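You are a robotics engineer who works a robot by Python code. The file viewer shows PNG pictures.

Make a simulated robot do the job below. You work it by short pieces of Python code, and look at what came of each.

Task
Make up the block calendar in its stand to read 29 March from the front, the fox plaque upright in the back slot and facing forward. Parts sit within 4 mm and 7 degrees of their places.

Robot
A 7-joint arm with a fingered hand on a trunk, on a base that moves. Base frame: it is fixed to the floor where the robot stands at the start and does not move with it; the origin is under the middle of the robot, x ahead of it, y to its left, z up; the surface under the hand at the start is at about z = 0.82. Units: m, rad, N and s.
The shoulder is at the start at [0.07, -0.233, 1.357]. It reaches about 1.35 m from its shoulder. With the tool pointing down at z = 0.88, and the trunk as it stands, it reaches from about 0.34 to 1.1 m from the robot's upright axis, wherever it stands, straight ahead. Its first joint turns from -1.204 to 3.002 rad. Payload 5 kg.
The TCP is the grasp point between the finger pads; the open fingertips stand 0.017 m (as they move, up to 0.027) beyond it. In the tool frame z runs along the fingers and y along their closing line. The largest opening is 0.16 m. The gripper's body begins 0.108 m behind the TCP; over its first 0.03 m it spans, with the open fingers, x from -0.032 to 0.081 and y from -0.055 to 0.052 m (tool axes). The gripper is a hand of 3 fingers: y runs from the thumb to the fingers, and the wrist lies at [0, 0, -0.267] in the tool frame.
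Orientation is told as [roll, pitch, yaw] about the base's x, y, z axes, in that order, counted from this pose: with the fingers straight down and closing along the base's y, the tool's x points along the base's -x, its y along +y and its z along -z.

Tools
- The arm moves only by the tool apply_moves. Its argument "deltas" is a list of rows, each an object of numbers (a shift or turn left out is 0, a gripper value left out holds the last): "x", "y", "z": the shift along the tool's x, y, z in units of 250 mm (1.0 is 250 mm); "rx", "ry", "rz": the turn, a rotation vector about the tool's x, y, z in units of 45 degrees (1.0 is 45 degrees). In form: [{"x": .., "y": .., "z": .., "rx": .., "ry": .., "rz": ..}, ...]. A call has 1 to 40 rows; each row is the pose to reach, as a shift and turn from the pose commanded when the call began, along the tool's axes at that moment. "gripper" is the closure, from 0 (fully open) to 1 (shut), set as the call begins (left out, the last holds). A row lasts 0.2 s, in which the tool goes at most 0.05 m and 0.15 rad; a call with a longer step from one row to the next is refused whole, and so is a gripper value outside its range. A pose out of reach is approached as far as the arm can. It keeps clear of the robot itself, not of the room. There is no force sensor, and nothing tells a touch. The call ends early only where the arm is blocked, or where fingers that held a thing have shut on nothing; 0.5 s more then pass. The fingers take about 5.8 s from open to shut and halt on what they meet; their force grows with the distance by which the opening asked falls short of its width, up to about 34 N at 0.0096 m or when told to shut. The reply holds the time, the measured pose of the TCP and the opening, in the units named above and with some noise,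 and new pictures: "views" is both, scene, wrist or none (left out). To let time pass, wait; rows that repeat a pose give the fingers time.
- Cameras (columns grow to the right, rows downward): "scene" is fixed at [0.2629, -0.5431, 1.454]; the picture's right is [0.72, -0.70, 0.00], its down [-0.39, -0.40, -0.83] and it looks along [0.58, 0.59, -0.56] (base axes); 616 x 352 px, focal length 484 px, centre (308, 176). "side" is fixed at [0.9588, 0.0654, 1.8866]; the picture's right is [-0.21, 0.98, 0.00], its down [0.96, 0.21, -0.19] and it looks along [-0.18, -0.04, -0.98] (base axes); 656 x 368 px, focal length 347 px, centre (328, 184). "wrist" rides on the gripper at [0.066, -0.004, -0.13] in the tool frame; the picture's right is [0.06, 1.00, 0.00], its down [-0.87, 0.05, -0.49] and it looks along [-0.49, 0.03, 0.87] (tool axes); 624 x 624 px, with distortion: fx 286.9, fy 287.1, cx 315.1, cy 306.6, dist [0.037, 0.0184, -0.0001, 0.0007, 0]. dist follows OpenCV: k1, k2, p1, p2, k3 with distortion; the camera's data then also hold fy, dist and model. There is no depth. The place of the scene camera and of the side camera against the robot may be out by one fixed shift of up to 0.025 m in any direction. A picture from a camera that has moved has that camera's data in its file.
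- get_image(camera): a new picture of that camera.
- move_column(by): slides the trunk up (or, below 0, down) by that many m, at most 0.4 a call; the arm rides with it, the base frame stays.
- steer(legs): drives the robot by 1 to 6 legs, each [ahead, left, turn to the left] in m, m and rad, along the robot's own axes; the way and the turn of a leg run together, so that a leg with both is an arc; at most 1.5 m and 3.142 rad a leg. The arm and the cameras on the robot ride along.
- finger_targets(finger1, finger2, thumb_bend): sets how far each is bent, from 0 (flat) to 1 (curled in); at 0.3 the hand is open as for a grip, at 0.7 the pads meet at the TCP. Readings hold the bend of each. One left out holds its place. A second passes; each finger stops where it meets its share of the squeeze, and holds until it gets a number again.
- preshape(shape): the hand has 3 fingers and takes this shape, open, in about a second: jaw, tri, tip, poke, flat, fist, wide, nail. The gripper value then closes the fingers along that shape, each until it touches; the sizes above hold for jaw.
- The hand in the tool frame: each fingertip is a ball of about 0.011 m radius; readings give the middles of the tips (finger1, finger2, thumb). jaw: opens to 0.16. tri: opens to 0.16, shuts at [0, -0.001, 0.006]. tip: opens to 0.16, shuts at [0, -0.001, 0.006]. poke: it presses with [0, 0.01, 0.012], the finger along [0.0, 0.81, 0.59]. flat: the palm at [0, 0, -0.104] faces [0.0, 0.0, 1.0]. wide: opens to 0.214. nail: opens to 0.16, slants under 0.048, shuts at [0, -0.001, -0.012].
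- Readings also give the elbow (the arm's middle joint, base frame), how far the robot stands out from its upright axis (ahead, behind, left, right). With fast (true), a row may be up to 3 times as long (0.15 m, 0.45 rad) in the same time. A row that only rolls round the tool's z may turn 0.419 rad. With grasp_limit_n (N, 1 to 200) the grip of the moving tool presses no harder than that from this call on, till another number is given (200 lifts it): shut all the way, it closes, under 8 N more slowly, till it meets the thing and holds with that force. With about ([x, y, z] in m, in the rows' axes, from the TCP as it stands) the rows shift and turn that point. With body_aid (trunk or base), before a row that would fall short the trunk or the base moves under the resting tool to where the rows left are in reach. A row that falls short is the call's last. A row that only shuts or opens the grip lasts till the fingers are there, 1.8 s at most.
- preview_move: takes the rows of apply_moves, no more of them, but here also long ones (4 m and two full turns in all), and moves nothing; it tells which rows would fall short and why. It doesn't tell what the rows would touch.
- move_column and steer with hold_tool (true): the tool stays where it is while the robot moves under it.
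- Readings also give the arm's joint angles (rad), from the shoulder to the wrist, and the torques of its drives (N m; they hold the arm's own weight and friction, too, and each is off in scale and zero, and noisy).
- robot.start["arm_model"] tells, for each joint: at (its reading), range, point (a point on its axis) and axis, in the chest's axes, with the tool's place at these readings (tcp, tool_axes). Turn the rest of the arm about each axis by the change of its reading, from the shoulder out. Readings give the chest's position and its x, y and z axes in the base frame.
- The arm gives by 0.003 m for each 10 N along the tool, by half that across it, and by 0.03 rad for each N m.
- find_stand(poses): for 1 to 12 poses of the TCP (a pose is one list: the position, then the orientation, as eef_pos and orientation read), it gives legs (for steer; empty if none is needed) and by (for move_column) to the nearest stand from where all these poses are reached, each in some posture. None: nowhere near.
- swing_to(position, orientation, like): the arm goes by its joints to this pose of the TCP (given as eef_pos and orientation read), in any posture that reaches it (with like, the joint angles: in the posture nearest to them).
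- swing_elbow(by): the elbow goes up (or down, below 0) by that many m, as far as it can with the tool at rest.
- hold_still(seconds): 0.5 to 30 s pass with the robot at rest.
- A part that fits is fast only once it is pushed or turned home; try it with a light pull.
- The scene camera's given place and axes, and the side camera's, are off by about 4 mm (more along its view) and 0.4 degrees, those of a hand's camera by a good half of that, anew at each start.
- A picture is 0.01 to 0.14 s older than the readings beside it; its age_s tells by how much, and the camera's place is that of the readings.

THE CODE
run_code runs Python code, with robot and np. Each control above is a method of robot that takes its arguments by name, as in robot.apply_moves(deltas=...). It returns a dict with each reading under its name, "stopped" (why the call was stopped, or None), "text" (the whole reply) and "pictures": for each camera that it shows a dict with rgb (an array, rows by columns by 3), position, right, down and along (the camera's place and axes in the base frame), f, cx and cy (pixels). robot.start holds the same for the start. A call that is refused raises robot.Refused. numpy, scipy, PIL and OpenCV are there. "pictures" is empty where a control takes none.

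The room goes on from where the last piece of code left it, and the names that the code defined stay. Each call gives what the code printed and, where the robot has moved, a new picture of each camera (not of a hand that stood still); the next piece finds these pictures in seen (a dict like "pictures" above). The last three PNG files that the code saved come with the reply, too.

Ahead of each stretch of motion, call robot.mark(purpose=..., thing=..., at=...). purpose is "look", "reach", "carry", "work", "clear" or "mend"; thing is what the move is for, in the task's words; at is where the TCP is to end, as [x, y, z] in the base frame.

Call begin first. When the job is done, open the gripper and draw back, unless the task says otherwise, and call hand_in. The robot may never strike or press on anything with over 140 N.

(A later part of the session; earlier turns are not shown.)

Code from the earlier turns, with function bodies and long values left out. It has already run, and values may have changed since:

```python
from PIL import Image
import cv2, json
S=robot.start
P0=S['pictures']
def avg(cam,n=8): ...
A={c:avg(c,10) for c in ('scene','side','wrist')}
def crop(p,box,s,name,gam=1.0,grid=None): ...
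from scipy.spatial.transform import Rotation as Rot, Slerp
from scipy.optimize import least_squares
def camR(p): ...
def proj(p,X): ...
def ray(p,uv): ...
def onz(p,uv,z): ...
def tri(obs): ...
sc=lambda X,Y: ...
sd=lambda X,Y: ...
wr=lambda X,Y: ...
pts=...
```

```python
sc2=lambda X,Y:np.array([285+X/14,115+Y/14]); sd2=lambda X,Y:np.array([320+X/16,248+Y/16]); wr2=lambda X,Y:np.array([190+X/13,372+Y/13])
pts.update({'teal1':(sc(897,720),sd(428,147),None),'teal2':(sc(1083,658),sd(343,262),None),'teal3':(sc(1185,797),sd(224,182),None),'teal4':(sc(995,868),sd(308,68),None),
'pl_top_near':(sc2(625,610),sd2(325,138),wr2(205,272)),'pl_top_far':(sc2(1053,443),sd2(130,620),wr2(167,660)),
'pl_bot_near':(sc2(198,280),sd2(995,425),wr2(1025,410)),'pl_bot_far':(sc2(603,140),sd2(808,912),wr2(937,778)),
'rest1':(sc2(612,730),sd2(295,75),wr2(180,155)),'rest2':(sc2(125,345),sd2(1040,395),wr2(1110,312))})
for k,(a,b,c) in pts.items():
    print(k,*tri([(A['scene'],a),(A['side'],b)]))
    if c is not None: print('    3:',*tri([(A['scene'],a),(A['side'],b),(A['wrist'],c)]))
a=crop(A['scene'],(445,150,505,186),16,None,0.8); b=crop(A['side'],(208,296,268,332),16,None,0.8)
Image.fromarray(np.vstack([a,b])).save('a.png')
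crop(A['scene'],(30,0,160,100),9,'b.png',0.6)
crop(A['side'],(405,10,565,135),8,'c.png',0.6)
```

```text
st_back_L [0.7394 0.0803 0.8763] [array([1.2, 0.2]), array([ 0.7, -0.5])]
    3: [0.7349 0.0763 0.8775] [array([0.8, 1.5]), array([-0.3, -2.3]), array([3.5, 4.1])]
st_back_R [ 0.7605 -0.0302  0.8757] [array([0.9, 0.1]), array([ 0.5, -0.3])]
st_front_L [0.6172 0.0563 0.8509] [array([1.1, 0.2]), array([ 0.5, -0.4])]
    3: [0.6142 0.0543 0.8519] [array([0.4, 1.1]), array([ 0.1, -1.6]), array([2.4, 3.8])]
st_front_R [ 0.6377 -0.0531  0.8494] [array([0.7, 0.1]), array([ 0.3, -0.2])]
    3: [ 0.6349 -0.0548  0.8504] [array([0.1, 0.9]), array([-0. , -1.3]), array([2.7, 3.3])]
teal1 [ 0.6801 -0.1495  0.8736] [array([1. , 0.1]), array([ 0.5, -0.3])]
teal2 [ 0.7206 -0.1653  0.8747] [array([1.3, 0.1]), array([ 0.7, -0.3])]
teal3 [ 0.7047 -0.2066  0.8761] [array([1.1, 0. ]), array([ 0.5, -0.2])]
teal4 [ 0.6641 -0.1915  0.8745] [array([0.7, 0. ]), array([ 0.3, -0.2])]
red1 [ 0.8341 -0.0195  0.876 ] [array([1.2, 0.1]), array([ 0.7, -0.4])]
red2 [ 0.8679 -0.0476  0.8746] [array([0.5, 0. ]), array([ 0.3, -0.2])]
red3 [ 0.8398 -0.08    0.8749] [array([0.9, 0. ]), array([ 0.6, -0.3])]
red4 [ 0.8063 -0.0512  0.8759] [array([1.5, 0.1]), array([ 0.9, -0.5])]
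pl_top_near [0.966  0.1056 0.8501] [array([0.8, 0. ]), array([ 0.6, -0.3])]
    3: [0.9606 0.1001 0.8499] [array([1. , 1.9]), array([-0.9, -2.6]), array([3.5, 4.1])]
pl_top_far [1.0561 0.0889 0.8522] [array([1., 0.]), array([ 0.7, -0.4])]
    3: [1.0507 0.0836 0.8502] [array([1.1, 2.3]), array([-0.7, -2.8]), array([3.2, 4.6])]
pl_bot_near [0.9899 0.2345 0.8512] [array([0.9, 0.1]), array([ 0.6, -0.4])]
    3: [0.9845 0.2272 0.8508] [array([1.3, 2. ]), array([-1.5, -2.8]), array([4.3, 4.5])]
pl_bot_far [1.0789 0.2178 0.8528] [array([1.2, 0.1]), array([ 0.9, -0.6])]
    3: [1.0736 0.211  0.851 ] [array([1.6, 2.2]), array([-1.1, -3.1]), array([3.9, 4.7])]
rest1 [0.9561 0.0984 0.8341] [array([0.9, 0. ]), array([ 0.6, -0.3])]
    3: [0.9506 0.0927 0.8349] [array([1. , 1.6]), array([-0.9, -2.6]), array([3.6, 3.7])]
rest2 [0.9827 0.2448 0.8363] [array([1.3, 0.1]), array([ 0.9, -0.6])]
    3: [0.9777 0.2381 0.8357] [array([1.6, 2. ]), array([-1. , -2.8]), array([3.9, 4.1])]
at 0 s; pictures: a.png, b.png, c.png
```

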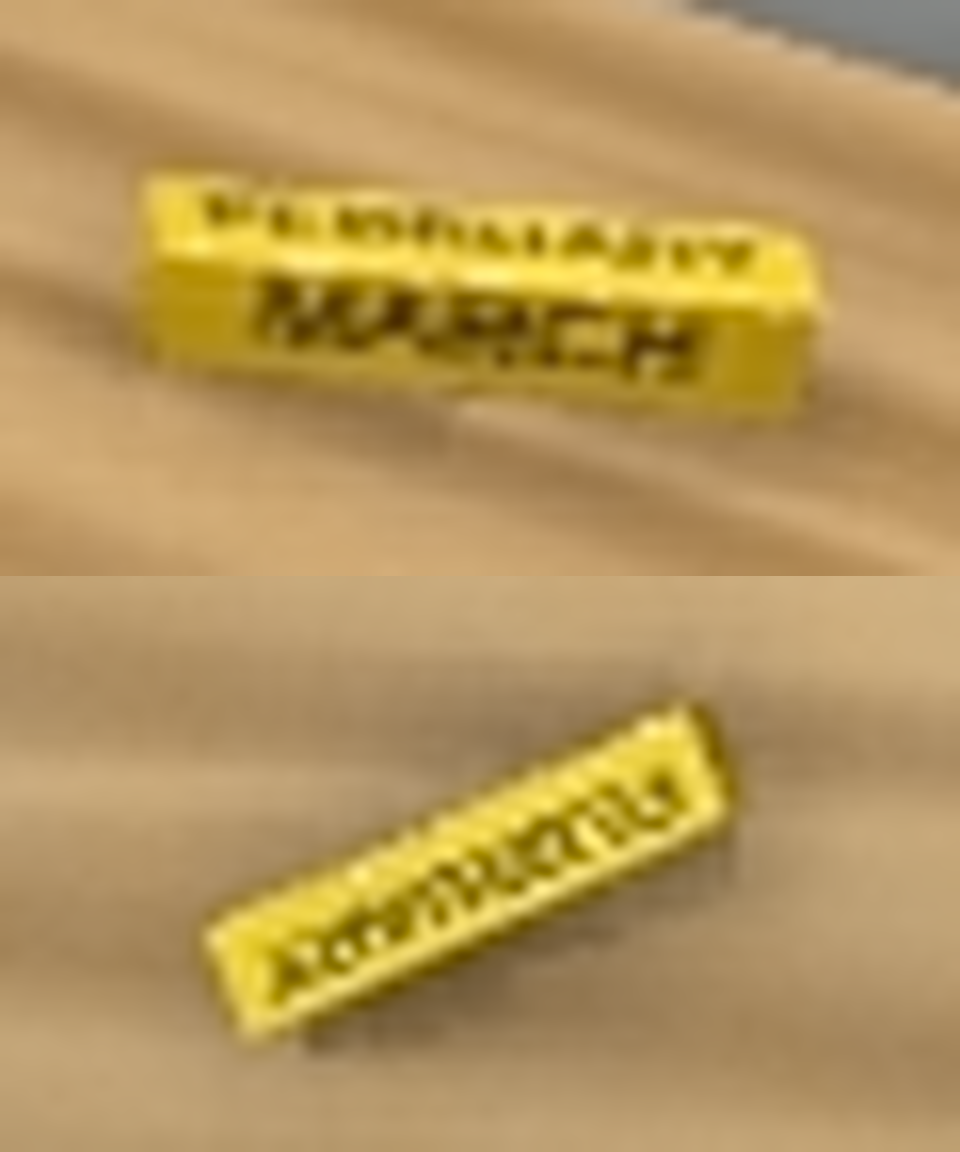

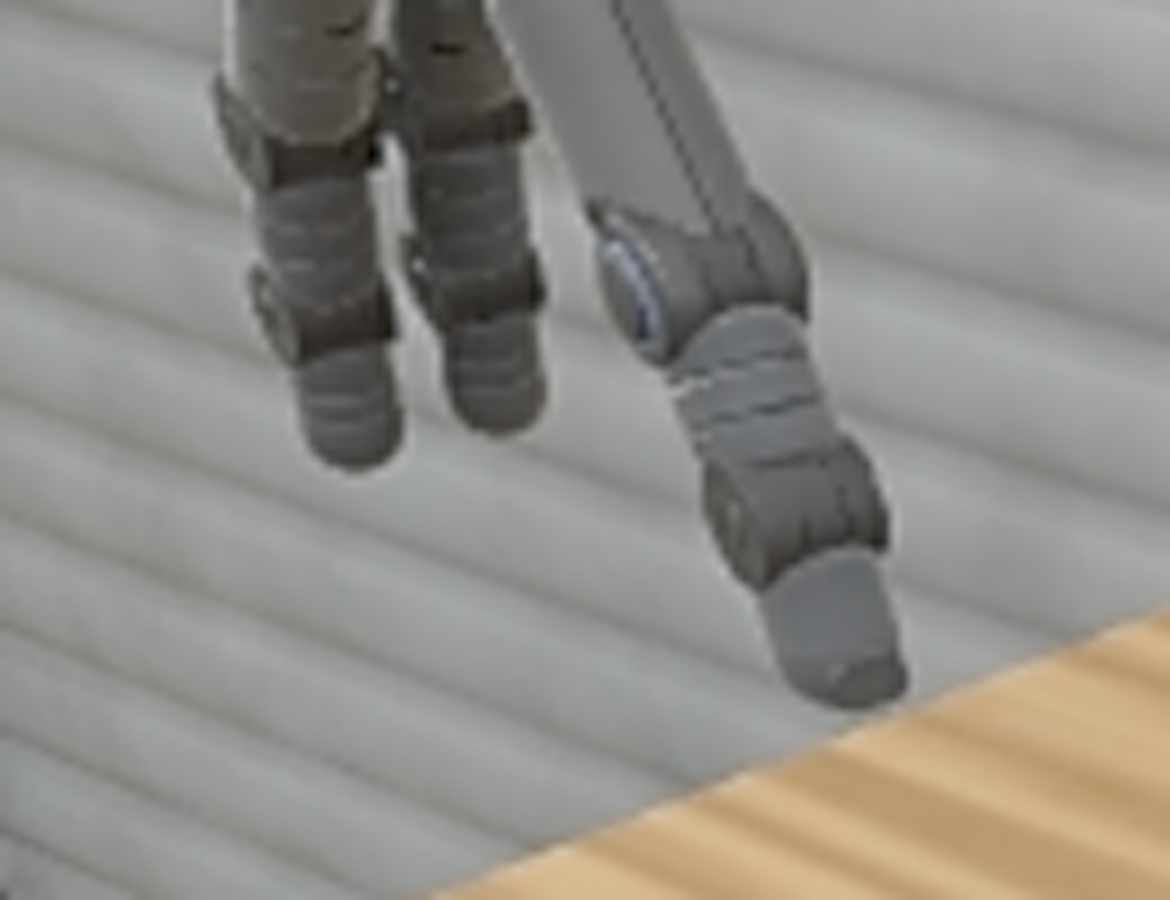

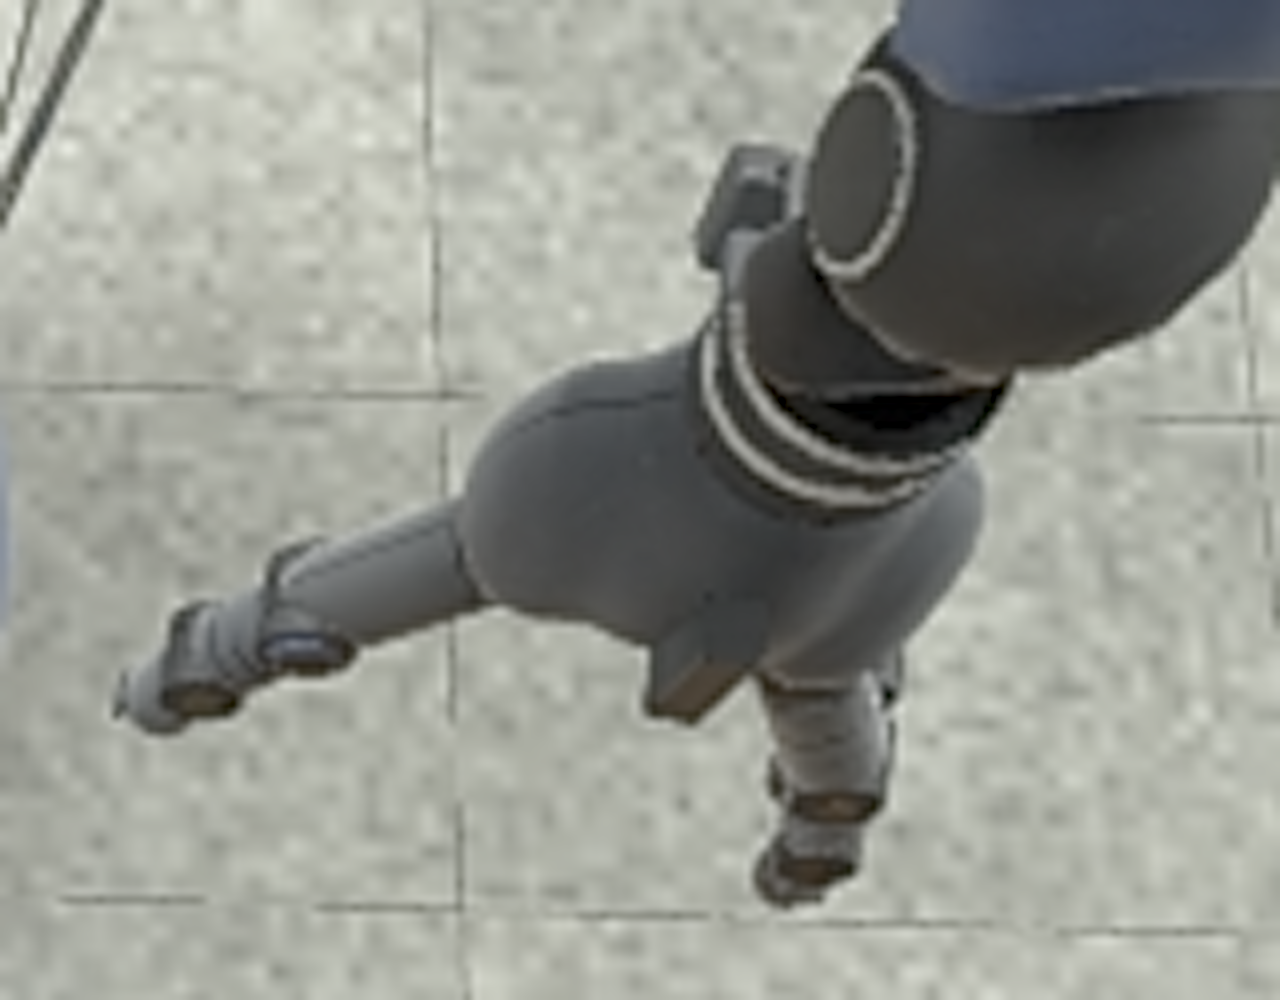

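```python
for i in range(4):
    r=robot.get_image(camera='wrist'); p=r['pictures']['wrist']; print({k:v for k,v in r.items() if k!='pictures'},p['position'],p['right'],p['along'])
R0=np.diag([-1.,1,-1])
def Rof(o): return Rot.from_euler('xyz',o).as_matrix()@R0
def oof(R): return Rot.from_matrix(R@R0.T).as_euler('xyz')
Rs=Rof(S['orientation']); ps=np.array(S['eef_pos'])
print('cam in tool',Rs.T@(P0['wrist']['position']-ps), camR(P0['wrist'])@Rs)
tips=ps+np.array(S['fingertips'])@Rs.T
print(tips)
print('scene',(proj(A['scene'],tips)-[30,0])*9); print('side',(proj(A['side'],tips)-[405,10])*8); print('wrist',proj(A['wrist'],tips))
AM=S['arm_model']
def fk(q,full=False):
    R=np.eye(3); t=np.zeros(3); P=[]
    for i in range(7):
        a=np.array(AM['axis'][i]); a/=np.linalg.norm(a); p=np.array(AM['point'][i])
        P.append(R@p+t)
        Ri=Rot.from_rotvec(a*(q[i]-AM['at'][i])).as_matrix()
        t=t+R@(p-Ri@p); R=R@Ri
    out=(R@np.array(AM['tcp'])+t, R@np.array(AM['tool_axes']).T)
    return out+(np.array(P),) if full else out
print(fk(np.zeros(7),True))
b=crop(A['wrist'],(0,0,624,624),2,None,0.6)
for u in proj(A['wrist'],tips): cv2.circle(b,tuple((u*2).astype(int)),3,(255,0,0),-1)
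Image.fromarray(b).save('a.png')
a=crop(A['scene'],(322,190,362,232),20,None,0.7); b=crop(A['side'],(280,182,320,224),20,None,0.7)
Image.fromarray(np.hstack([a,b])).save('b.png')
```

```text
{'stopped': None, 'text': 'taken', 'taken': ''} [0.5073 0.284  1.2666] [-0.0613  0.9981  0.0011] [ 0.4886  0.031  -0.8719]
{'stopped': None, 'text': 'taken', 'taken': ''} [0.5073 0.284  1.2666] [-0.0613  0.9981  0.0011] [ 0.4886  0.031  -0.8719]
{'stopped': None, 'text': 'taken', 'taken': ''} [0.5073 0.284  1.2666] [-0.0613  0.9981  0.0011] [ 0.4886  0.031  -0.8719]
{'stopped': None, 'text': 'taken', 'taken': ''} [0.5073 0.284  1.2666] [-0.0613  0.9981  0.0011] [ 0.4886  0.031  -0.8719]
cam in tool [ 0.0639 -0.0036 -0.1301] [[ 0.0613  0.9981 -0.0021]
 [-0.8703  0.0524 -0.4897]
 [-0.4886  0.0319  0.8719]]
[[0.5562 0.3771 1.1299]
 [0.586  0.3776 1.1301]
 [0.5715 0.1956 1.1314]]
scene [[411.2381 514.1537]
 [551.0248 476.8767]
 [900.6152 742.3435]]
side [[727.6227 776.8362]
 [717.077  871.9563]
 [102.2707 699.1635]]
wrist [[494.8741 267.647 ]
 [475.5676 318.6064]
 [131.2826 276.687 ]]
(array([ 0.0699, -0.2331, -1.3458]), array([[-0.    ,  1.    ,  0.0043],
       [ 1.    ,  0.    , -0.0004],
       [-0.0004,  0.0043, -1.    ]]), array([[ 0.064 , -0.1446,  0.0009],
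       [ 0.064 , -0.2326,  0.001 ],
       [ 0.0648, -0.2326, -0.1675],
       [ 0.1042, -0.2328, -0.5604],
       [ 0.0682, -0.2331, -0.9848],
       [ 0.0687, -0.2331, -1.0791],
       [ 0.069 , -0.2331, -1.1341]]))
at 0 s; pictures: a.png, b.png
```

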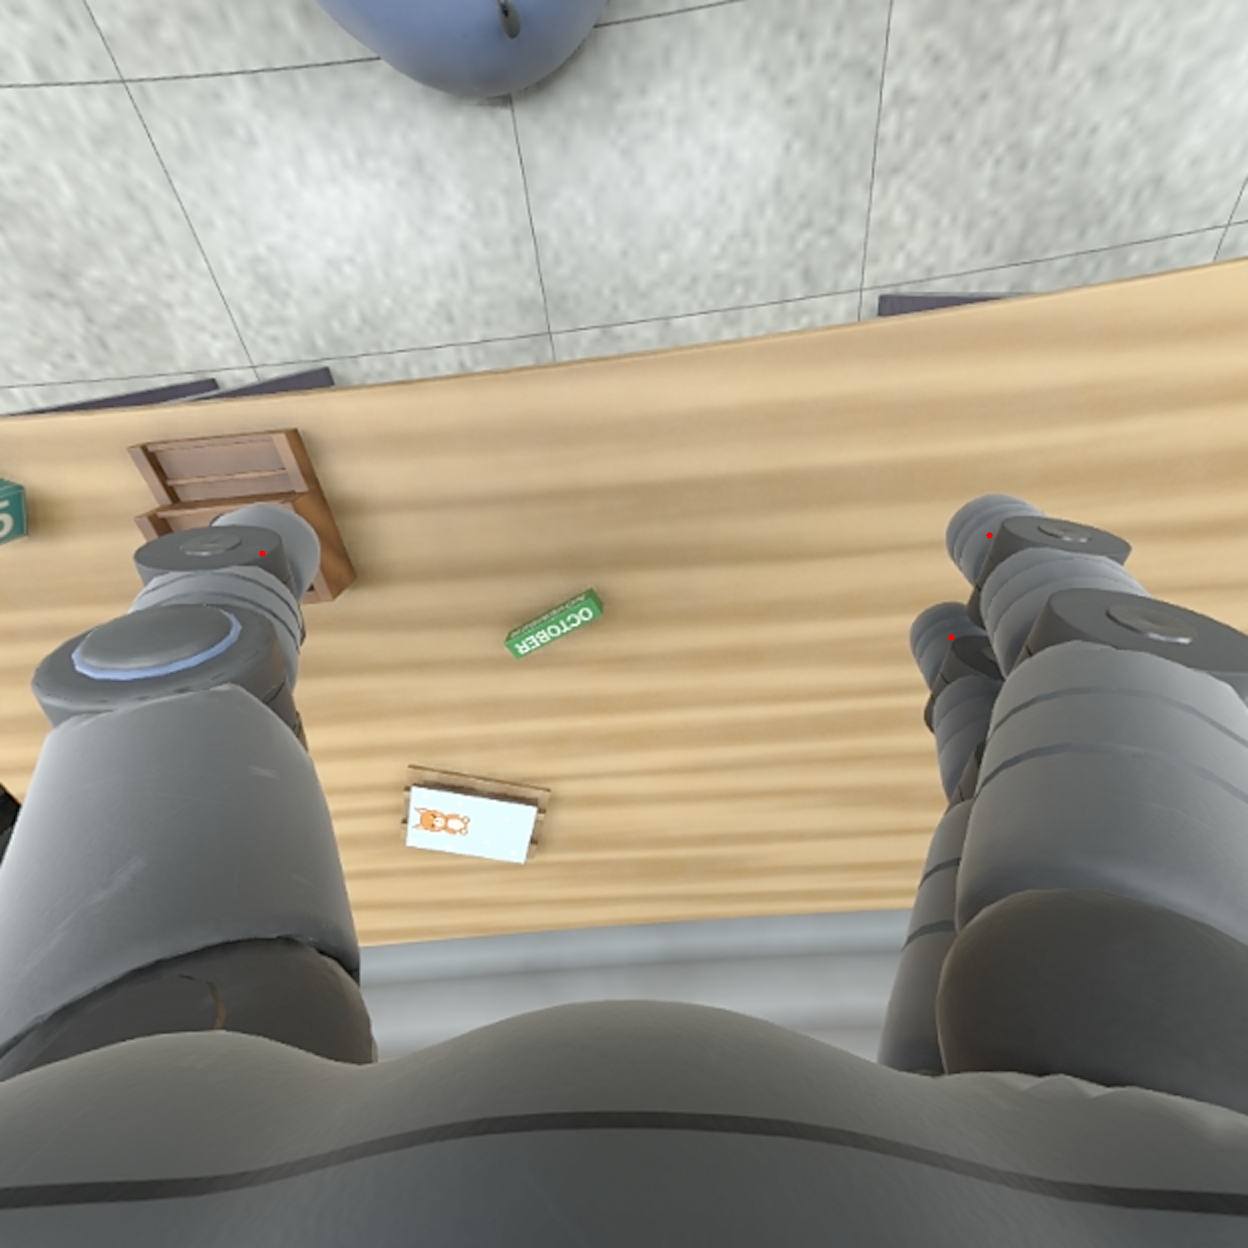

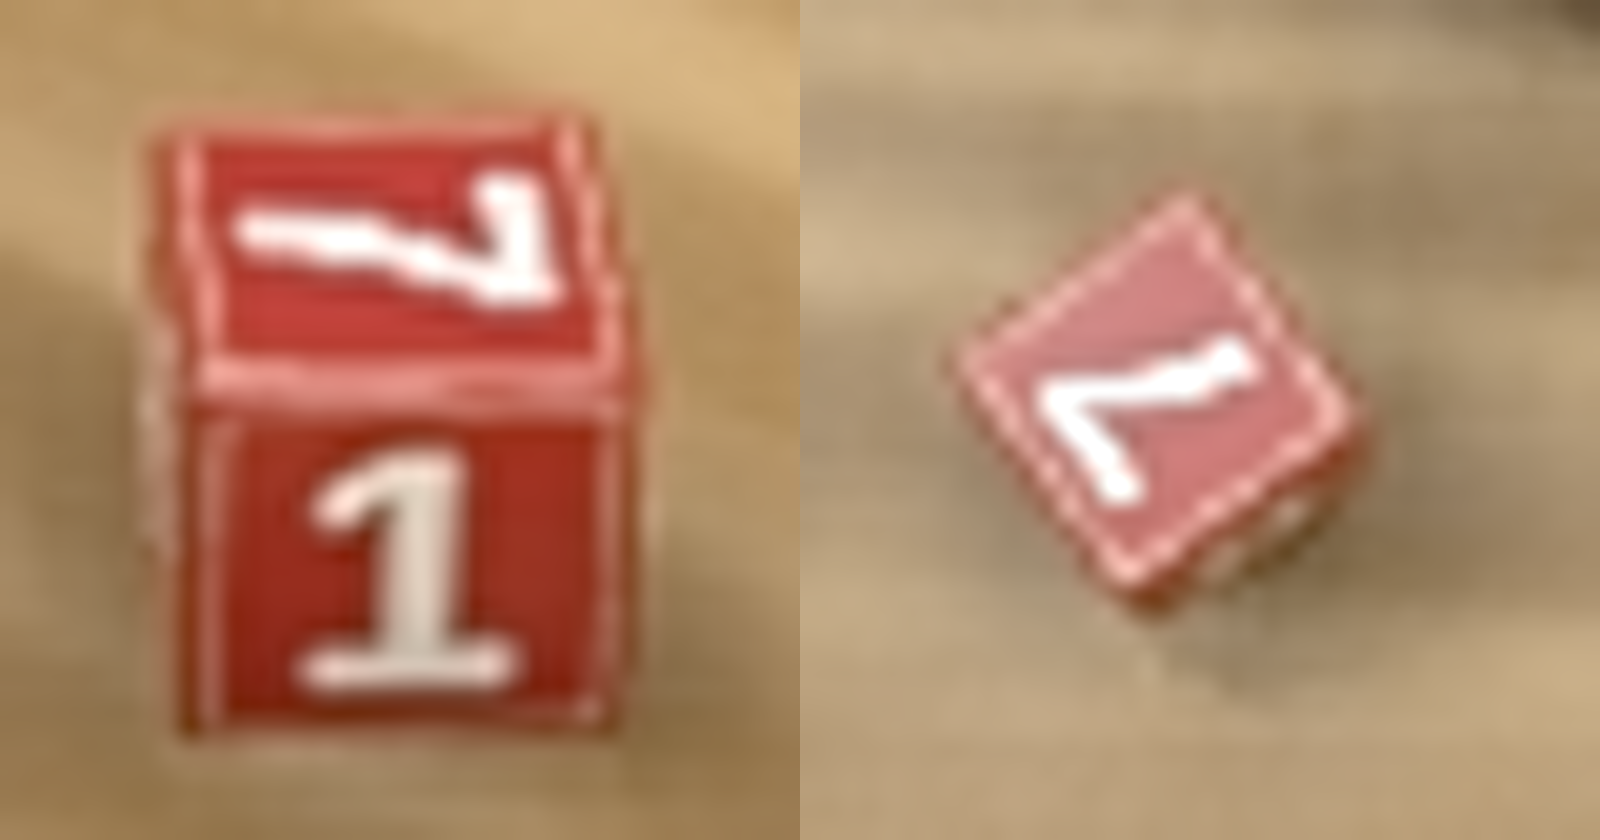

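```python
sc3=lambda X,Y:np.array([445+X/16,150+Y/16]); sd3=lambda X,Y:np.array([208+X/16,296+(Y-576)/16])
pts.update({'bar_FL':(sc3(148,258),sd3(685,700),None),'bar_FR':(sc3(825,312),sd3(200,932),None),'bar_BR':(sc3(810,228),sd3(250,1045),None),'bar_BL':(sc3(143,172),sd3(733,810),None)})
def adj(p,d):
    q=dict(p); R=camR(p)@Rot.from_rotvec(d[3:6]).as_matrix().T
    q['position']=np.array(p['position'])+d[:3]; q['right'],q['down'],q['along']=R; return q
def adjw(p,d):  # correction in camera axes
    q=dict(p); R=camR(p); q['position']=np.array(p['position'])+R.T@d[:3]
    q['right'],q['down'],q['along']=Rot.from_rotvec(d[3:6]).as_matrix().T@R; return q
names=list(pts)
tip_sc=np.array([[352,418],[495,385],[840,645]])/9+[30,0]; tip_sd=np.array([160,700])/8+[405,10]; tip_sd2=np.array([786,878])/8+[405,10]
tip_wr=np.array([[996,538],[952,638],[266,553]])/2
def res(x):
    sh=x[:3]; c1=adj(A['scene'],np.r_[sh+x[3:6],x[6:9]]); c2=adj(A['side'],np.r_[sh+x[9:12],x[12:15]]); c3=adjw(A['wrist'],x[15:21])
    X=x[21:].reshape(-1,3); r=[sh/0.02,x[3:6]/0.003,x[6:9]/0.005,x[9:12]/0.003,x[12:15]/0.005,x[15:18]/0.0018,x[18:21]/0.003]
    for k,P in zip(names,X):
        for c,uv in zip((c1,c2,c3),pts[k]):
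            if uv is not None: r.append((proj(c,P)[0]-uv)/0.3)
    r.append((proj(c1,tips)-tip_sc).ravel()/0.8); r.append((proj(c2,tips[2])[0]-tip_sd)/0.8); r.append((proj(c2,tips[1])[0]-tip_sd2)/0.8); r.append((proj(c3,tips)-tip_wr).ravel()/3)
    D=dict(zip(names,X))
    for g in (['teal1','teal2','teal3','teal4','red1','red2','red3','red4'],['pl_top_near','pl_top_far','pl_bot_near','pl_bot_far']):
        z=np.array([D[k][2] for k in g]); r.append((z-z.mean())/0.0003)
    return np.concatenate(r)
x0=np.r_[np.zeros(21),np.concatenate([tri([(A['scene'],pts[k][0]),(A['side'],pts[k][1])])[0] for k in names])]
sol=least_squares(res,x0,x_scale=0.001); x=sol.x; print(sol.cost,x[:21].reshape(-1,3))
D=dict(zip(names,x[21:].reshape(-1,3)))
for k in D: print(k,D[k])
dSC=np.r_[x[:3]+x[3:6],x[6:9]]; dSD=np.r_[x[:3]+x[9:12],x[12:15]]; dW=x[15:21].copy()
C1=adj(A['scene'],dSC); C2=adj(A['side'],dSD); C3=adjw(A['wrist'],dW)
crop(A['scene'],(214,190,312,274),14,'a.png',0.6); crop(A['wrist'],(58,208,184,308),11,'b.png',0.6); crop(A['side'],(304,136,354,186),24,'c.png',0.7)
```

```text
26.186367781814333 [[-0.0039 -0.0145 -0.011 ]
 [-0.0008  0.0004  0.0009]
 [-0.0053  0.0002 -0.0051]
 [ 0.0007 -0.0007 -0.0011]
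 [-0.     -0.0006 -0.0011]
 [-0.0009  0.0001  0.0003]
 [ 0.0006  0.0015 -0.0029]]
st_back_L [0.7375 0.0638 0.8617]
st_back_R [ 0.7588 -0.0468  0.8609]
st_front_L [0.615  0.0415 0.8345]
st_front_R [ 0.636  -0.0696  0.8348]
teal1 [ 0.6774 -0.1665  0.8603]
teal2 [ 0.7182 -0.1819  0.8604]
teal3 [ 0.7028 -0.2231  0.8605]
teal4 [ 0.6618 -0.2084  0.8604]
red1 [ 0.8327 -0.036   0.8605]
red2 [ 0.8663 -0.0652  0.8603]
red3 [ 0.8381 -0.0972  0.8604]
red4 [ 0.8046 -0.0675  0.8605]
pl_top_near [0.9651 0.0884 0.8354]
pl_top_far [1.0559 0.0721 0.8355]
pl_bot_near [0.9892 0.2172 0.8355]
pl_bot_far [1.0791 0.201  0.8356]
rest1 [0.9553 0.0808 0.8198]
rest2 [0.9824 0.2285 0.82  ]
bar_FL [ 1.1474 -0.1335  0.8348]
bar_FR [ 1.2038 -0.208   0.835 ]
bar_BR [ 1.2208 -0.1956  0.8354]
bar_BL [ 1.1641 -0.1213  0.8362]
at 0 s; pictures: a.png, b.png, c.png
```

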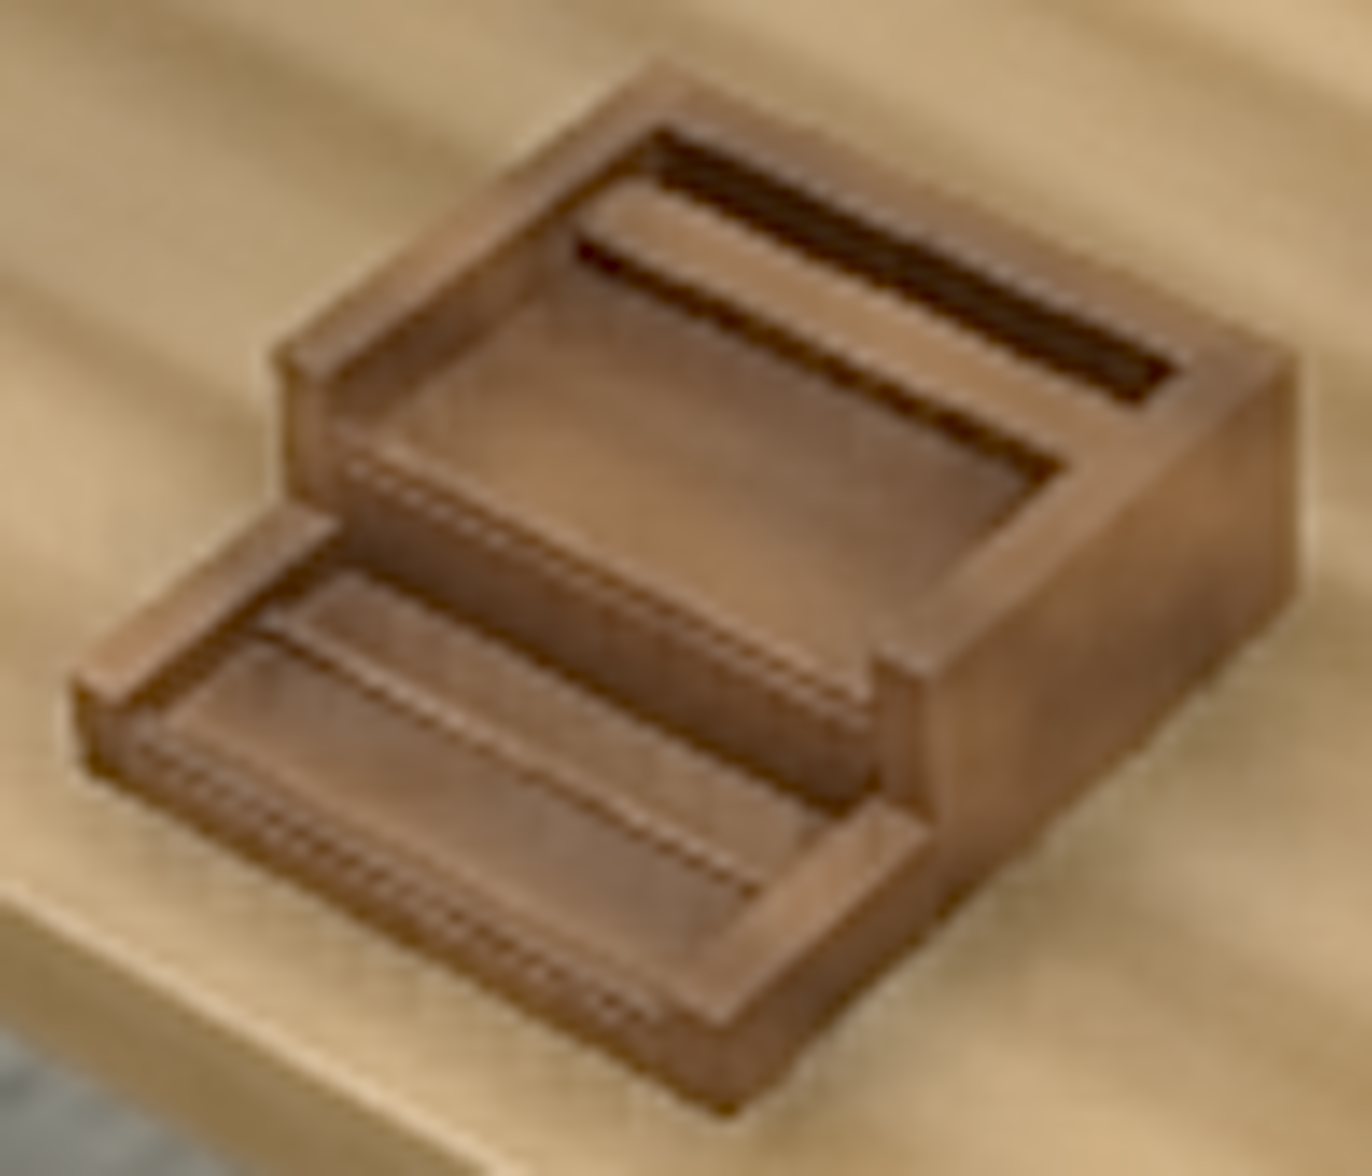

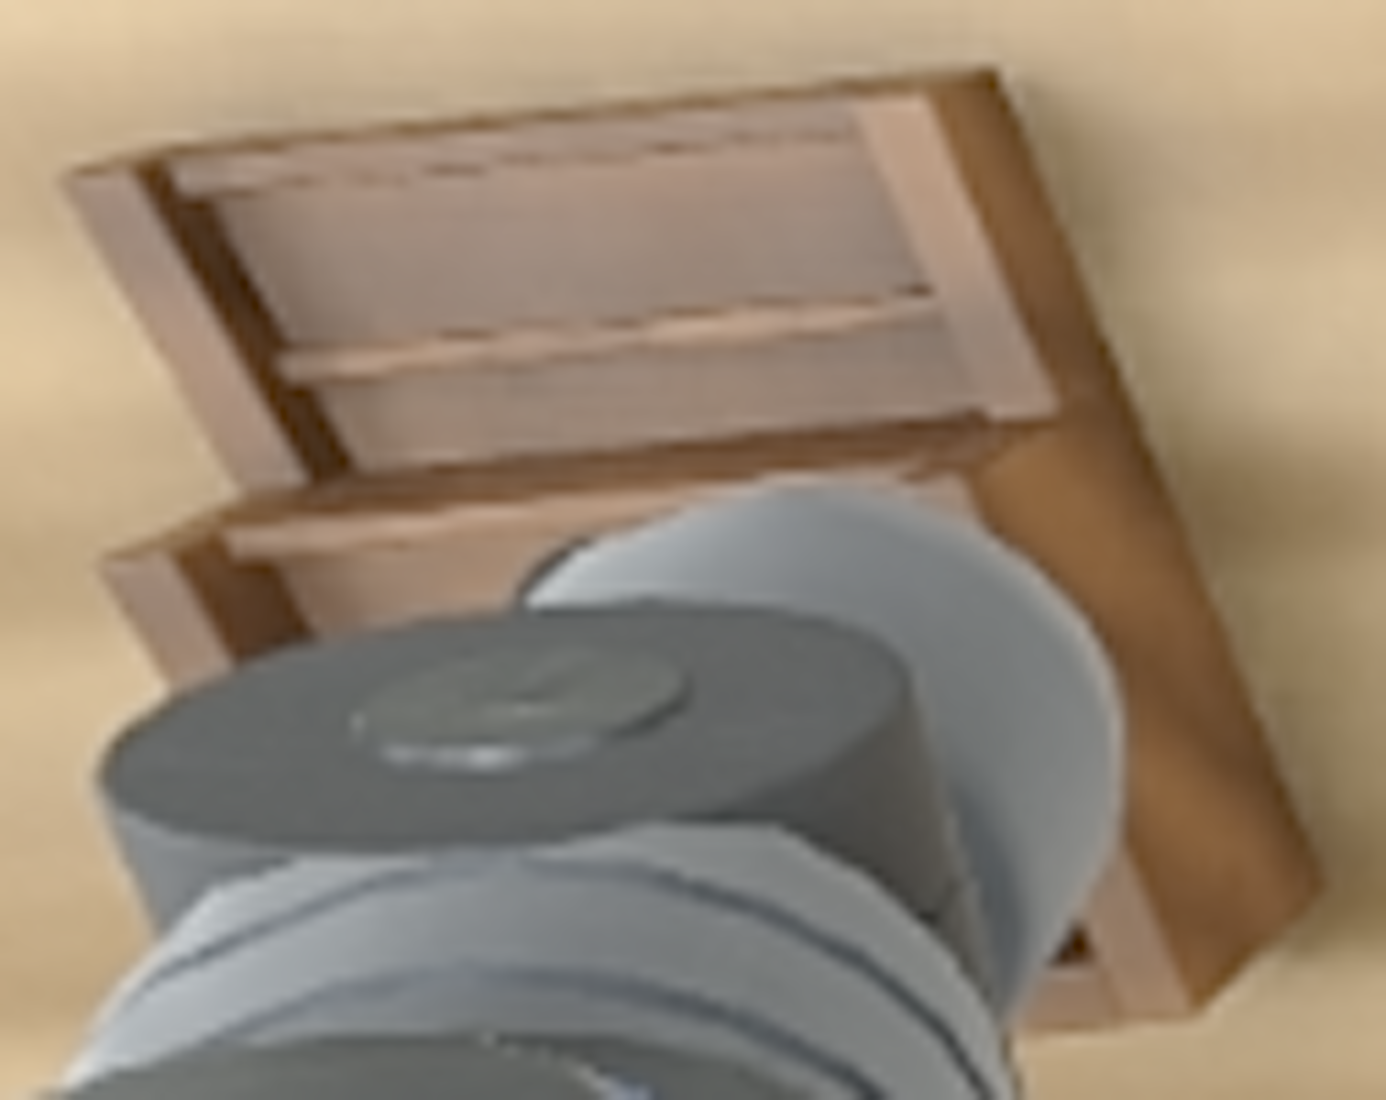

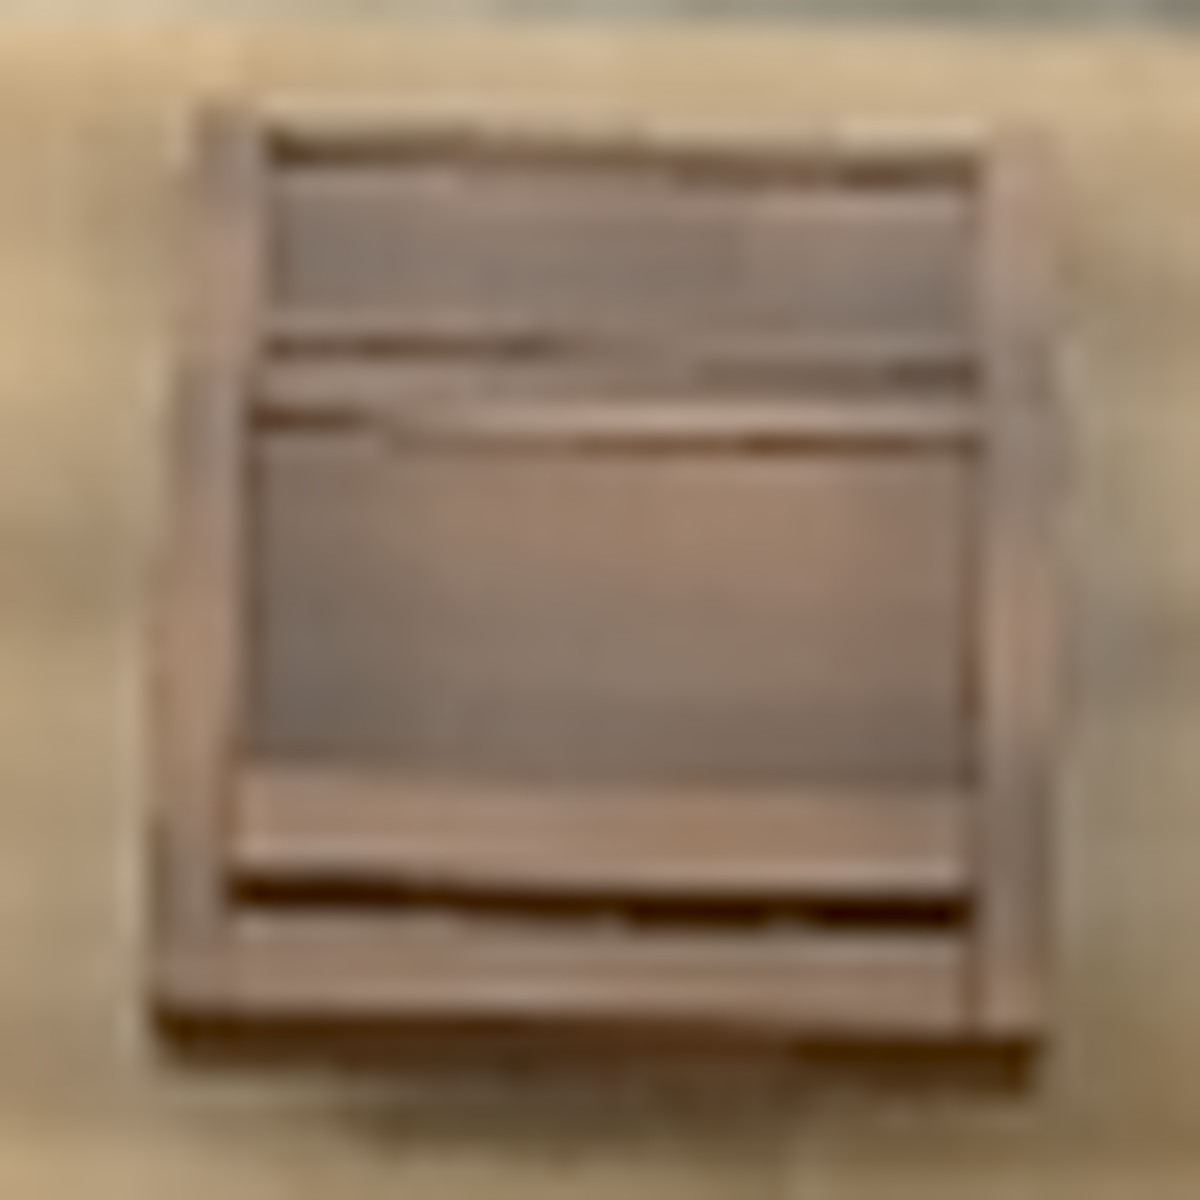

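```python
sc4=lambda X,Y:np.array([214+X/14,190+Y/14])
O=(D['st_front_L']+D['st_front_R'])/2; bk=(D['st_back_L']+D['st_back_R'])/2
th=np.arctan2(*(bk-O)[[1,0]]); print(np.degrees(th), np.degrees(np.arctan2(*(D['st_back_L']-D['st_back_R'])[[1,0]]))-90)
RS=Rot.from_euler('z',th).as_matrix(); O[2]=0
def loc(X): return RS.T@(X-O)
def onplane(p,uv,n,c):
    o,d=ray(p,uv); return o+d*((c-o)@n)/(d@n)
for n,uv,z in [('in front L',(112,700),.8347),('out front L',(68,678),.8347),('in step L',(342,523),.8347),('in up L',(315,372),.8613),('out up L',(270,350),.8613),('in back L',(660,122),.8613),('out back L',(658,58),.8613),('in back R',(1185,368),.8613),('out back R',(1302,352),.8613),('in up R',(872,645),.8613),('out up R',(925,672),.8613),('out front R',(725,1025),.8347)]:
    print(n,loc(onz(C1,sc4(*uv),z)))
print()
for n,uv in [('lip front top',(135,728)),('lip back top',(162,708)),('ridge front top',(245,625)),('ridge back top',(265,610)),('riser foot',(343,555)),('lip2 front top',(322,440)),('lip2 back',(347,424)),('rail foot',(575,262)),('rail front top',(575,228)),('rail back top',(640,175))]:
    print(n,loc(onplane(C1,sc4(*uv),RS[:,1],O+RS[:,1]*0.047)))
for n,uv in [('foot front R',(730,1120)),('foot back R',(1298,600))]:
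    print(n,loc(onplane(C1,sc4(*uv),RS[:,1],O-RS[:,1]*0.0563)))
```

```text
10.403354574648857 10.860670462732301
in front L [0.0002 0.0485 0.8347]
out front L [-0.      0.0563  0.8347]
in step L [0.0448 0.0477 0.8347]
in up L [0.044  0.0491 0.8613]
out up L [0.0439 0.0572 0.8613]
in back L [0.1139 0.0468 0.8613]
out back L [0.1254 0.0568 0.8613]
in back R [ 0.1127 -0.0462  0.8613]
out back R [ 0.1246 -0.0571  0.8613]
in up R [ 0.0442 -0.0463  0.8613]
out up R [ 0.0441 -0.055   0.8613]
out front R [ 0.0005 -0.0561  0.8347]

lip front top [0.0022 0.047  0.829 ]
lip back top [0.0074 0.047  0.8287]
ridge front top [0.024  0.047  0.8315]
ridge back top [0.028  0.047  0.8313]
riser foot [0.0436 0.047  0.8301]
lip2 front top [0.0419 0.047  0.8518]
lip2 back [0.0469 0.047  0.8512]
rail foot [0.0944 0.047  0.8485]
rail front top [0.0949 0.047  0.8543]
rail back top [0.1092 0.047  0.8547]
foot front R [ 0.0001 -0.0563  0.8184]
foot back R [ 0.125  -0.0563  0.8162]
at 0 s; pictures: none, as the robot has not moved
```

```python
th=np.radians(10.6); RS=Rot.from_euler('z',th).as_matrix(); b_,l_,z_=RS.T
def unit(v): v=np.array(v,float); return v/np.linalg.norm(v)
def Ryz(y,z):
    z=unit(z); y=unit(y-z*(np.dot(y,z))); return np.array([np.cross(y,z),y,z]).T
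def st(u,v,z): return O+RS@np.array([u,v,z])
barc=np.mean([D[k] for k in D if k.startswith('bar')],0); barl=unit(D['bar_FL']+D['bar_BL']-D['bar_FR']-D['bar_BR'])
tealc=np.mean([D[k] for k in D if k.startswith('teal')],0)-[0,0,.022]; tu=unit(D['teal1']+D['teal4']-D['teal2']-D['teal3'])
redc=np.mean([D[k] for k in D if k.startswith('red')],0)-[0,0,.022]; rn=unit(D['red1']+D['red4']-D['red2']-D['red3'])
plc=np.mean([D[k] for k in D if k.startswith('pl_')],0); pu=unit(D['pl_top_near']+D['pl_top_far']-D['pl_bot_near']-D['pl_bot_far'])
print(barc,barl,tealc,tu,redc,rn,plc,pu)
poses={'barP':(np.r_[barc[:2],.845],Ryz(barl,-z_)),'barUp':(np.r_[barc[:2],.93],Ryz(barl,-z_)),'barD':(st(.015,0,.862),Ryz(l_,-z_)),
'tealP':(tealc+.02*unit(tu+z_),Ryz(np.cross(tu,z_),-(tu+z_))),'tealD':(st(.071,.023,.871)+.02*unit(z_-b_),Ryz(-l_,b_-z_)),
'redP':(redc+[0,0,.02],Ryz(rn,-z_)),'redD':(st(.071,-.023,.89),Ryz(-b_,-z_)),
'plP':(plc+pu*.035+[0,0,.01],Ryz(np.cross(-z_,pu),-z_)),'plD':(st(.097,0,.93),Ryz(-l_,b_)),'plU':(st(.097,0,1.02),Ryz(-l_,b_))}
PL=lambda k:[float(v) for v in np.r_[poses[k][0],oof(poses[k][1])]]
for k in poses: 
    print(k,np.array(PL(k)),poses[k][1][:,0],robot.find_stand(poses=[PL(k)])['text'])
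print(robot.find_stand(poses=[PL(k) for k in poses]))
RNG=np.array(AM['range'])
def ik(p,R,chest,hd=0,q0=None,w=0.02):
    Rc=Rot.from_euler('z',hd).as_matrix(); pl=Rc.T@(p-chest); Rl=Rc.T@R
    mid=RNG.mean(1); hw=(RNG[:,1]-RNG[:,0])/2
    def f(q):
        a,B=fk(q); return np.r_[(a-pl)*10,Rot.from_matrix(B@Rl.T).as_rotvec()*3,w*((q-mid)/hw)**3]
    s=least_squares(f,np.clip(q0 if q0 is not None else AM['at'],RNG[:,0]+.01,RNG[:,1]-.01),bounds=(RNG[:,0],RNG[:,1]),max_nfev=60)
    return s.x,np.linalg.norm(s.fun[:6])
for ch in ([0.005,0,1.355],[0.14,0,1.355]):
    print(ch)
    for k in poses:
        q,e=ik(*poses[k],np.array(ch)); print(' ',k,q.round(2),round(e,3),(fk(q,True)[2][3]+ch).round(2))
```

```text
[ 1.184  -0.1646  0.8353] [-0.6052  0.7961  0.003 ] [ 0.69   -0.195   0.8384] [-0.9388  0.3445 -0.0033] [ 0.8354 -0.0665  0.8384] [-0.7519  0.6592  0.0028] [1.0223 0.1447 0.8355] [-0.1806 -0.9836 -0.0006]
barP [ 1.184  -0.1646  0.845   0.      0.      0.65  ] [-0.7961 -0.6052  0.    ] legs: [[0.3, 0.0, 0.0]]
by: 0.0
barUp [ 1.184  -0.1646  0.93    0.      0.      0.65  ] [-0.7961 -0.6052  0.    ] legs: [[0.3, 0.0, 0.0]]
by: 0.0
barD [ 0.6403 -0.0113  0.862   0.      0.      0.185 ] [-0.9829 -0.184   0.    ] legs: []
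by: 0.0
tealP [ 0.6767 -0.1901  0.8525 -0.     -0.787  -0.3517] [-0.6627  0.2432 -0.7083] legs: []
by: 0.0
tealD [ 0.6772  0.019   0.8851  0.      0.7854 -2.9566] [0.695  0.1301 0.7071] legs: []
by: 0.0
redP [ 0.8354 -0.0665  0.8584  0.      0.      0.851 ] [-0.6593 -0.7519  0.    ] legs: []
by: 0.0
redD [ 0.6995 -0.0236  0.89    0.      0.      1.7558] [ 0.184  -0.9829  0.    ] legs: []
by: 0.0
plP [1.016  0.1102 0.8454 0.     0.     1.3892] [-0.1806 -0.9836  0.    ] legs: [[0.15, 0.15, 0.0]]
by: 0.0
code8:18: UserWarning: Gimbal lock detected. Setting third angle to zero since it is not possible to uniquely determine all angles.
  print(k,np.array(PL(k)),poses[k][1][:,0],robot.find_stand(poses=[PL(k)])['text'])
plD [0.7209 0.0038 0.93   2.9566 1.5708 0.    ] [ 0. -0.  1.] legs: []
by: 0.0
plU [0.7209 0.0038 1.02   2.9566 1.5708 0.    ] [ 0. -0.  1.] legs: []
by: 0.0
code8:19: UserWarning: Gimbal lock detected. Setting third angle to zero since it is not possible to uniquely determine all angles.
  print(robot.find_stand(poses=[PL(k) for k in poses]))
{'stopped': None, 'text': 'legs: [[0.3, 0.0, 0.0]]\nby: 0.1', 'legs': [[0.3, 0.0, 0.0]], 'by': 0.1, 'pictures': {}}
[0.005, 0, 1.355]
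  barP [ 1.47 -0.04 -2.57  0.26 -0.82  0.82  0.13] 0.703 [ 0.62 -0.19  1.27]
  barUp [ 1.56 -0.04 -2.57  0.29 -0.91  0.87  0.08] 0.637 [ 0.63 -0.19  1.32]
  barD [ 1.72  0.34 -2.08  1.94 -1.09 -0.03  1.38] 0.0 [ 0.61 -0.39  1.42]
  tealP [ 1.77  0.2  -2.51  2.2  -1.32 -0.9   2.49] 0.001 [ 0.62 -0.32  1.44]
  tealD [ 0.51  0.48 -1.19  2.2   0.73 -1.53  1.94] 0.0 [ 0.33 -0.46  0.92]
  redP [ 1.68  0.33 -2.07  1.48 -1.11  0.15  0.3 ] 0.0 [ 0.61 -0.38  1.4 ]
  redD [ 1.76  0.35 -2.08  1.84 -1.09  0.06 -0.3 ] 0.0 [ 0.6  -0.39  1.44]
  plP [ 1.51 -0.32 -2.57  0.37 -1.01  0.85 -0.41] 0.007 [ 0.59 -0.04  1.29]
  plD [ 0.19  0.45 -1.06  2.07  0.91 -0.42  1.66] 0.0 [ 0.19 -0.45  0.85]
  plU [ 0.19  0.39 -0.96  2.21  0.88 -0.56  1.51] 0.0 [ 0.19 -0.42  0.84]
[0.14, 0, 1.355]
  barP [ 1.54  0.06 -2.27  0.53 -1.15  0.57 -0.04] 0.0 [ 0.77 -0.24  1.32]
  barUp [ 1.66  0.1  -2.26  0.65 -1.19  0.59 -0.02] 0.0 [ 0.77 -0.26  1.38]
  barD [ 1.72  0.31 -2.1   2.22 -1.09 -0.16  1.64] 0.0 [ 0.75 -0.37  1.42]
  tealP [ 1.75  0.03 -2.57  2.41 -1.47 -0.85  2.92] 0.312 [ 0.76 -0.23  1.43]
  tealD [ 0.89  0.62 -1.71  2.41  0.21 -1.66  2.92] 0.001 [ 0.57 -0.53  1.05]
  redP [ 1.71  0.42 -2.08  1.84 -1.1   0.01  0.54] 0.0 [ 0.73 -0.43  1.41]
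  redD [ 1.78  0.36 -2.09  2.14 -1.09 -0.06 -0.04] 0.0 [ 0.73 -0.4   1.45]
  plP [ 1.61  0.   -2.06  1.12 -1.14  0.25 -0.23] 0.0 [ 0.77 -0.2   1.36]
  plD [-0.2   0.35 -0.89  2.25  0.78 -0.25  1.42] 0.0 [ 0.12 -0.4   0.82]
  plU [-0.17  0.28 -0.87  2.4   0.8  -0.4   1.25] 0.0 [ 0.14 -0.36  0.81]
at 0 s; pictures: scene, wrist, side
```

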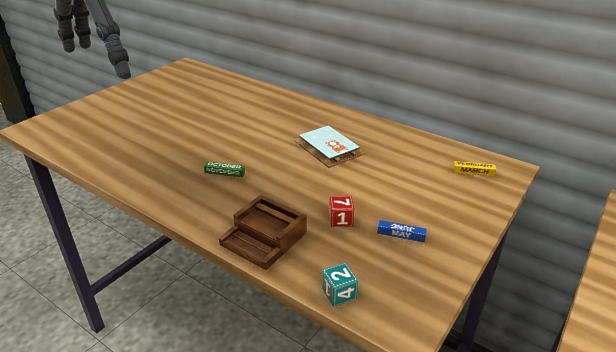

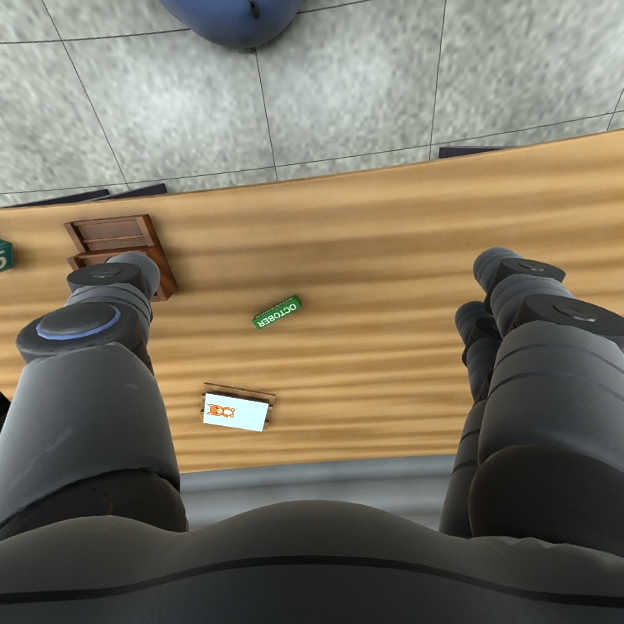

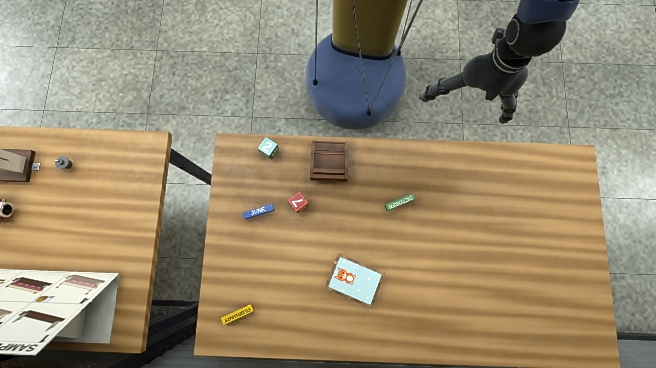

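```python
import warnings; warnings.filterwarnings('ignore')
CMD=[np.array([0.5722,0.2875,1.1365]),Rof([0,0,0])]
def rows_of(path,cmd=None):
    p0,Rc=cmd or CMD; out=[]
    for p,R in path:
        d=Rc.T@(p-p0)/0.25; r=Rot.from_matrix(Rc.T@R).as_rotvec()/(np.pi/4)
        out.append(dict(zip(['x','y','z','rx','ry','rz'],[float(v) for v in np.r_[d,r]])))
    return out
def rollz(R,a): return R@Rot.from_euler('z',a).as_matrix()
def teal_poses(a):
    a=np.radians(a); t=unit([tu[0],tu[1],0])
    zp=-(np.sin(a)*t+np.cos(a)*z_); zd=np.cos(a)*b_-np.sin(a)*z_
    return (tealc-.02*zp,Ryz(np.cross(t,z_),zp)),(st(.071,.023,.871)-.02*zd,Ryz(-l_,zd))
def rollpath(Ra,Rb,sgn,ts):
    Rb0=rollz(Rb,np.pi); sl=Slerp([0,1],Rot.from_matrix([Ra,Rb0]))
    return [rollz(sl(t).as_matrix(),sgn*np.pi*t) for t in ts]
for a in (45,55):
    (pP,RP),(pD,RD)=teal_poses(a)
    for sgn in (-1,1):
        ts=np.linspace(0,1,5); up=np.array([0,0,.08])
        path=[(pP-RP[:,2]*.08,RP),(pP,RP)]+[(pP*(1-t)+pD*t+up,R) for t,R in zip(ts,rollpath(RP,RD,sgn,ts))]+[(pD,RD)]
        r=robot.preview_move(deltas=rows_of(path)); print(a,sgn,r['text'])
```

```text
45 -1 would fall short: row 7, 8 (row 7: joint 5, 7 at its end (1 is at the shoulder); short by 0.012 m and 1.134 rad; another posture of the arm reaches the last pose; with body_aid the robot looks for a place from which the rows are in reach)
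fingertips at the last pose, as now bent (base frame): [[0.708, -0.065, 0.892], [0.687, -0.069, 0.871], [0.663, 0.111, 0.883]]
45 1 would fall short: row 4, 5, 6, 7, 8 (row 4: joint 5, 7 at its end (1 is at the shoulder); short by 0.008 m and 0.105 rad; another posture of the arm reaches the last pose; with body_aid the robot looks for a place from which the rows are in reach)
fingertips at the last pose, as now bent (base frame): [[0.708, -0.065, 0.892], [0.687, -0.069, 0.871], [0.663, 0.111, 0.883]]
55 -1 would fall short: row 1, 2, 3, 4, 7, 8 (row 1: joint 3, 5, 7 at its end (1 is at the shoulder); short by 0.053 m and 0.105 rad; another posture of the arm reaches the last pose; with body_aid the robot looks for a place from which the rows are in reach)
fingertips at the last pose, as now bent (base frame): [[0.711, -0.065, 0.892], [0.687, -0.069, 0.875], [0.665, 0.112, 0.885]]
55 1 would fall short: row 1, 2, 3, 4, 5, 6, 7, 8 (row 1: joint 3, 5, 7 at its end (1 is at the shoulder); short by 0.053 m and 0.105 rad; another posture of the arm reaches the last pose; with body_aid the robot looks for a place from which the rows are in reach)
fingertips at the last pose, as now bent (base frame): [[0.711, -0.065, 0.892], [0.687, -0.069, 0.875], [0.665, 0.112, 0.885]]
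at 0 s; pictures: scene, wrist, side
```

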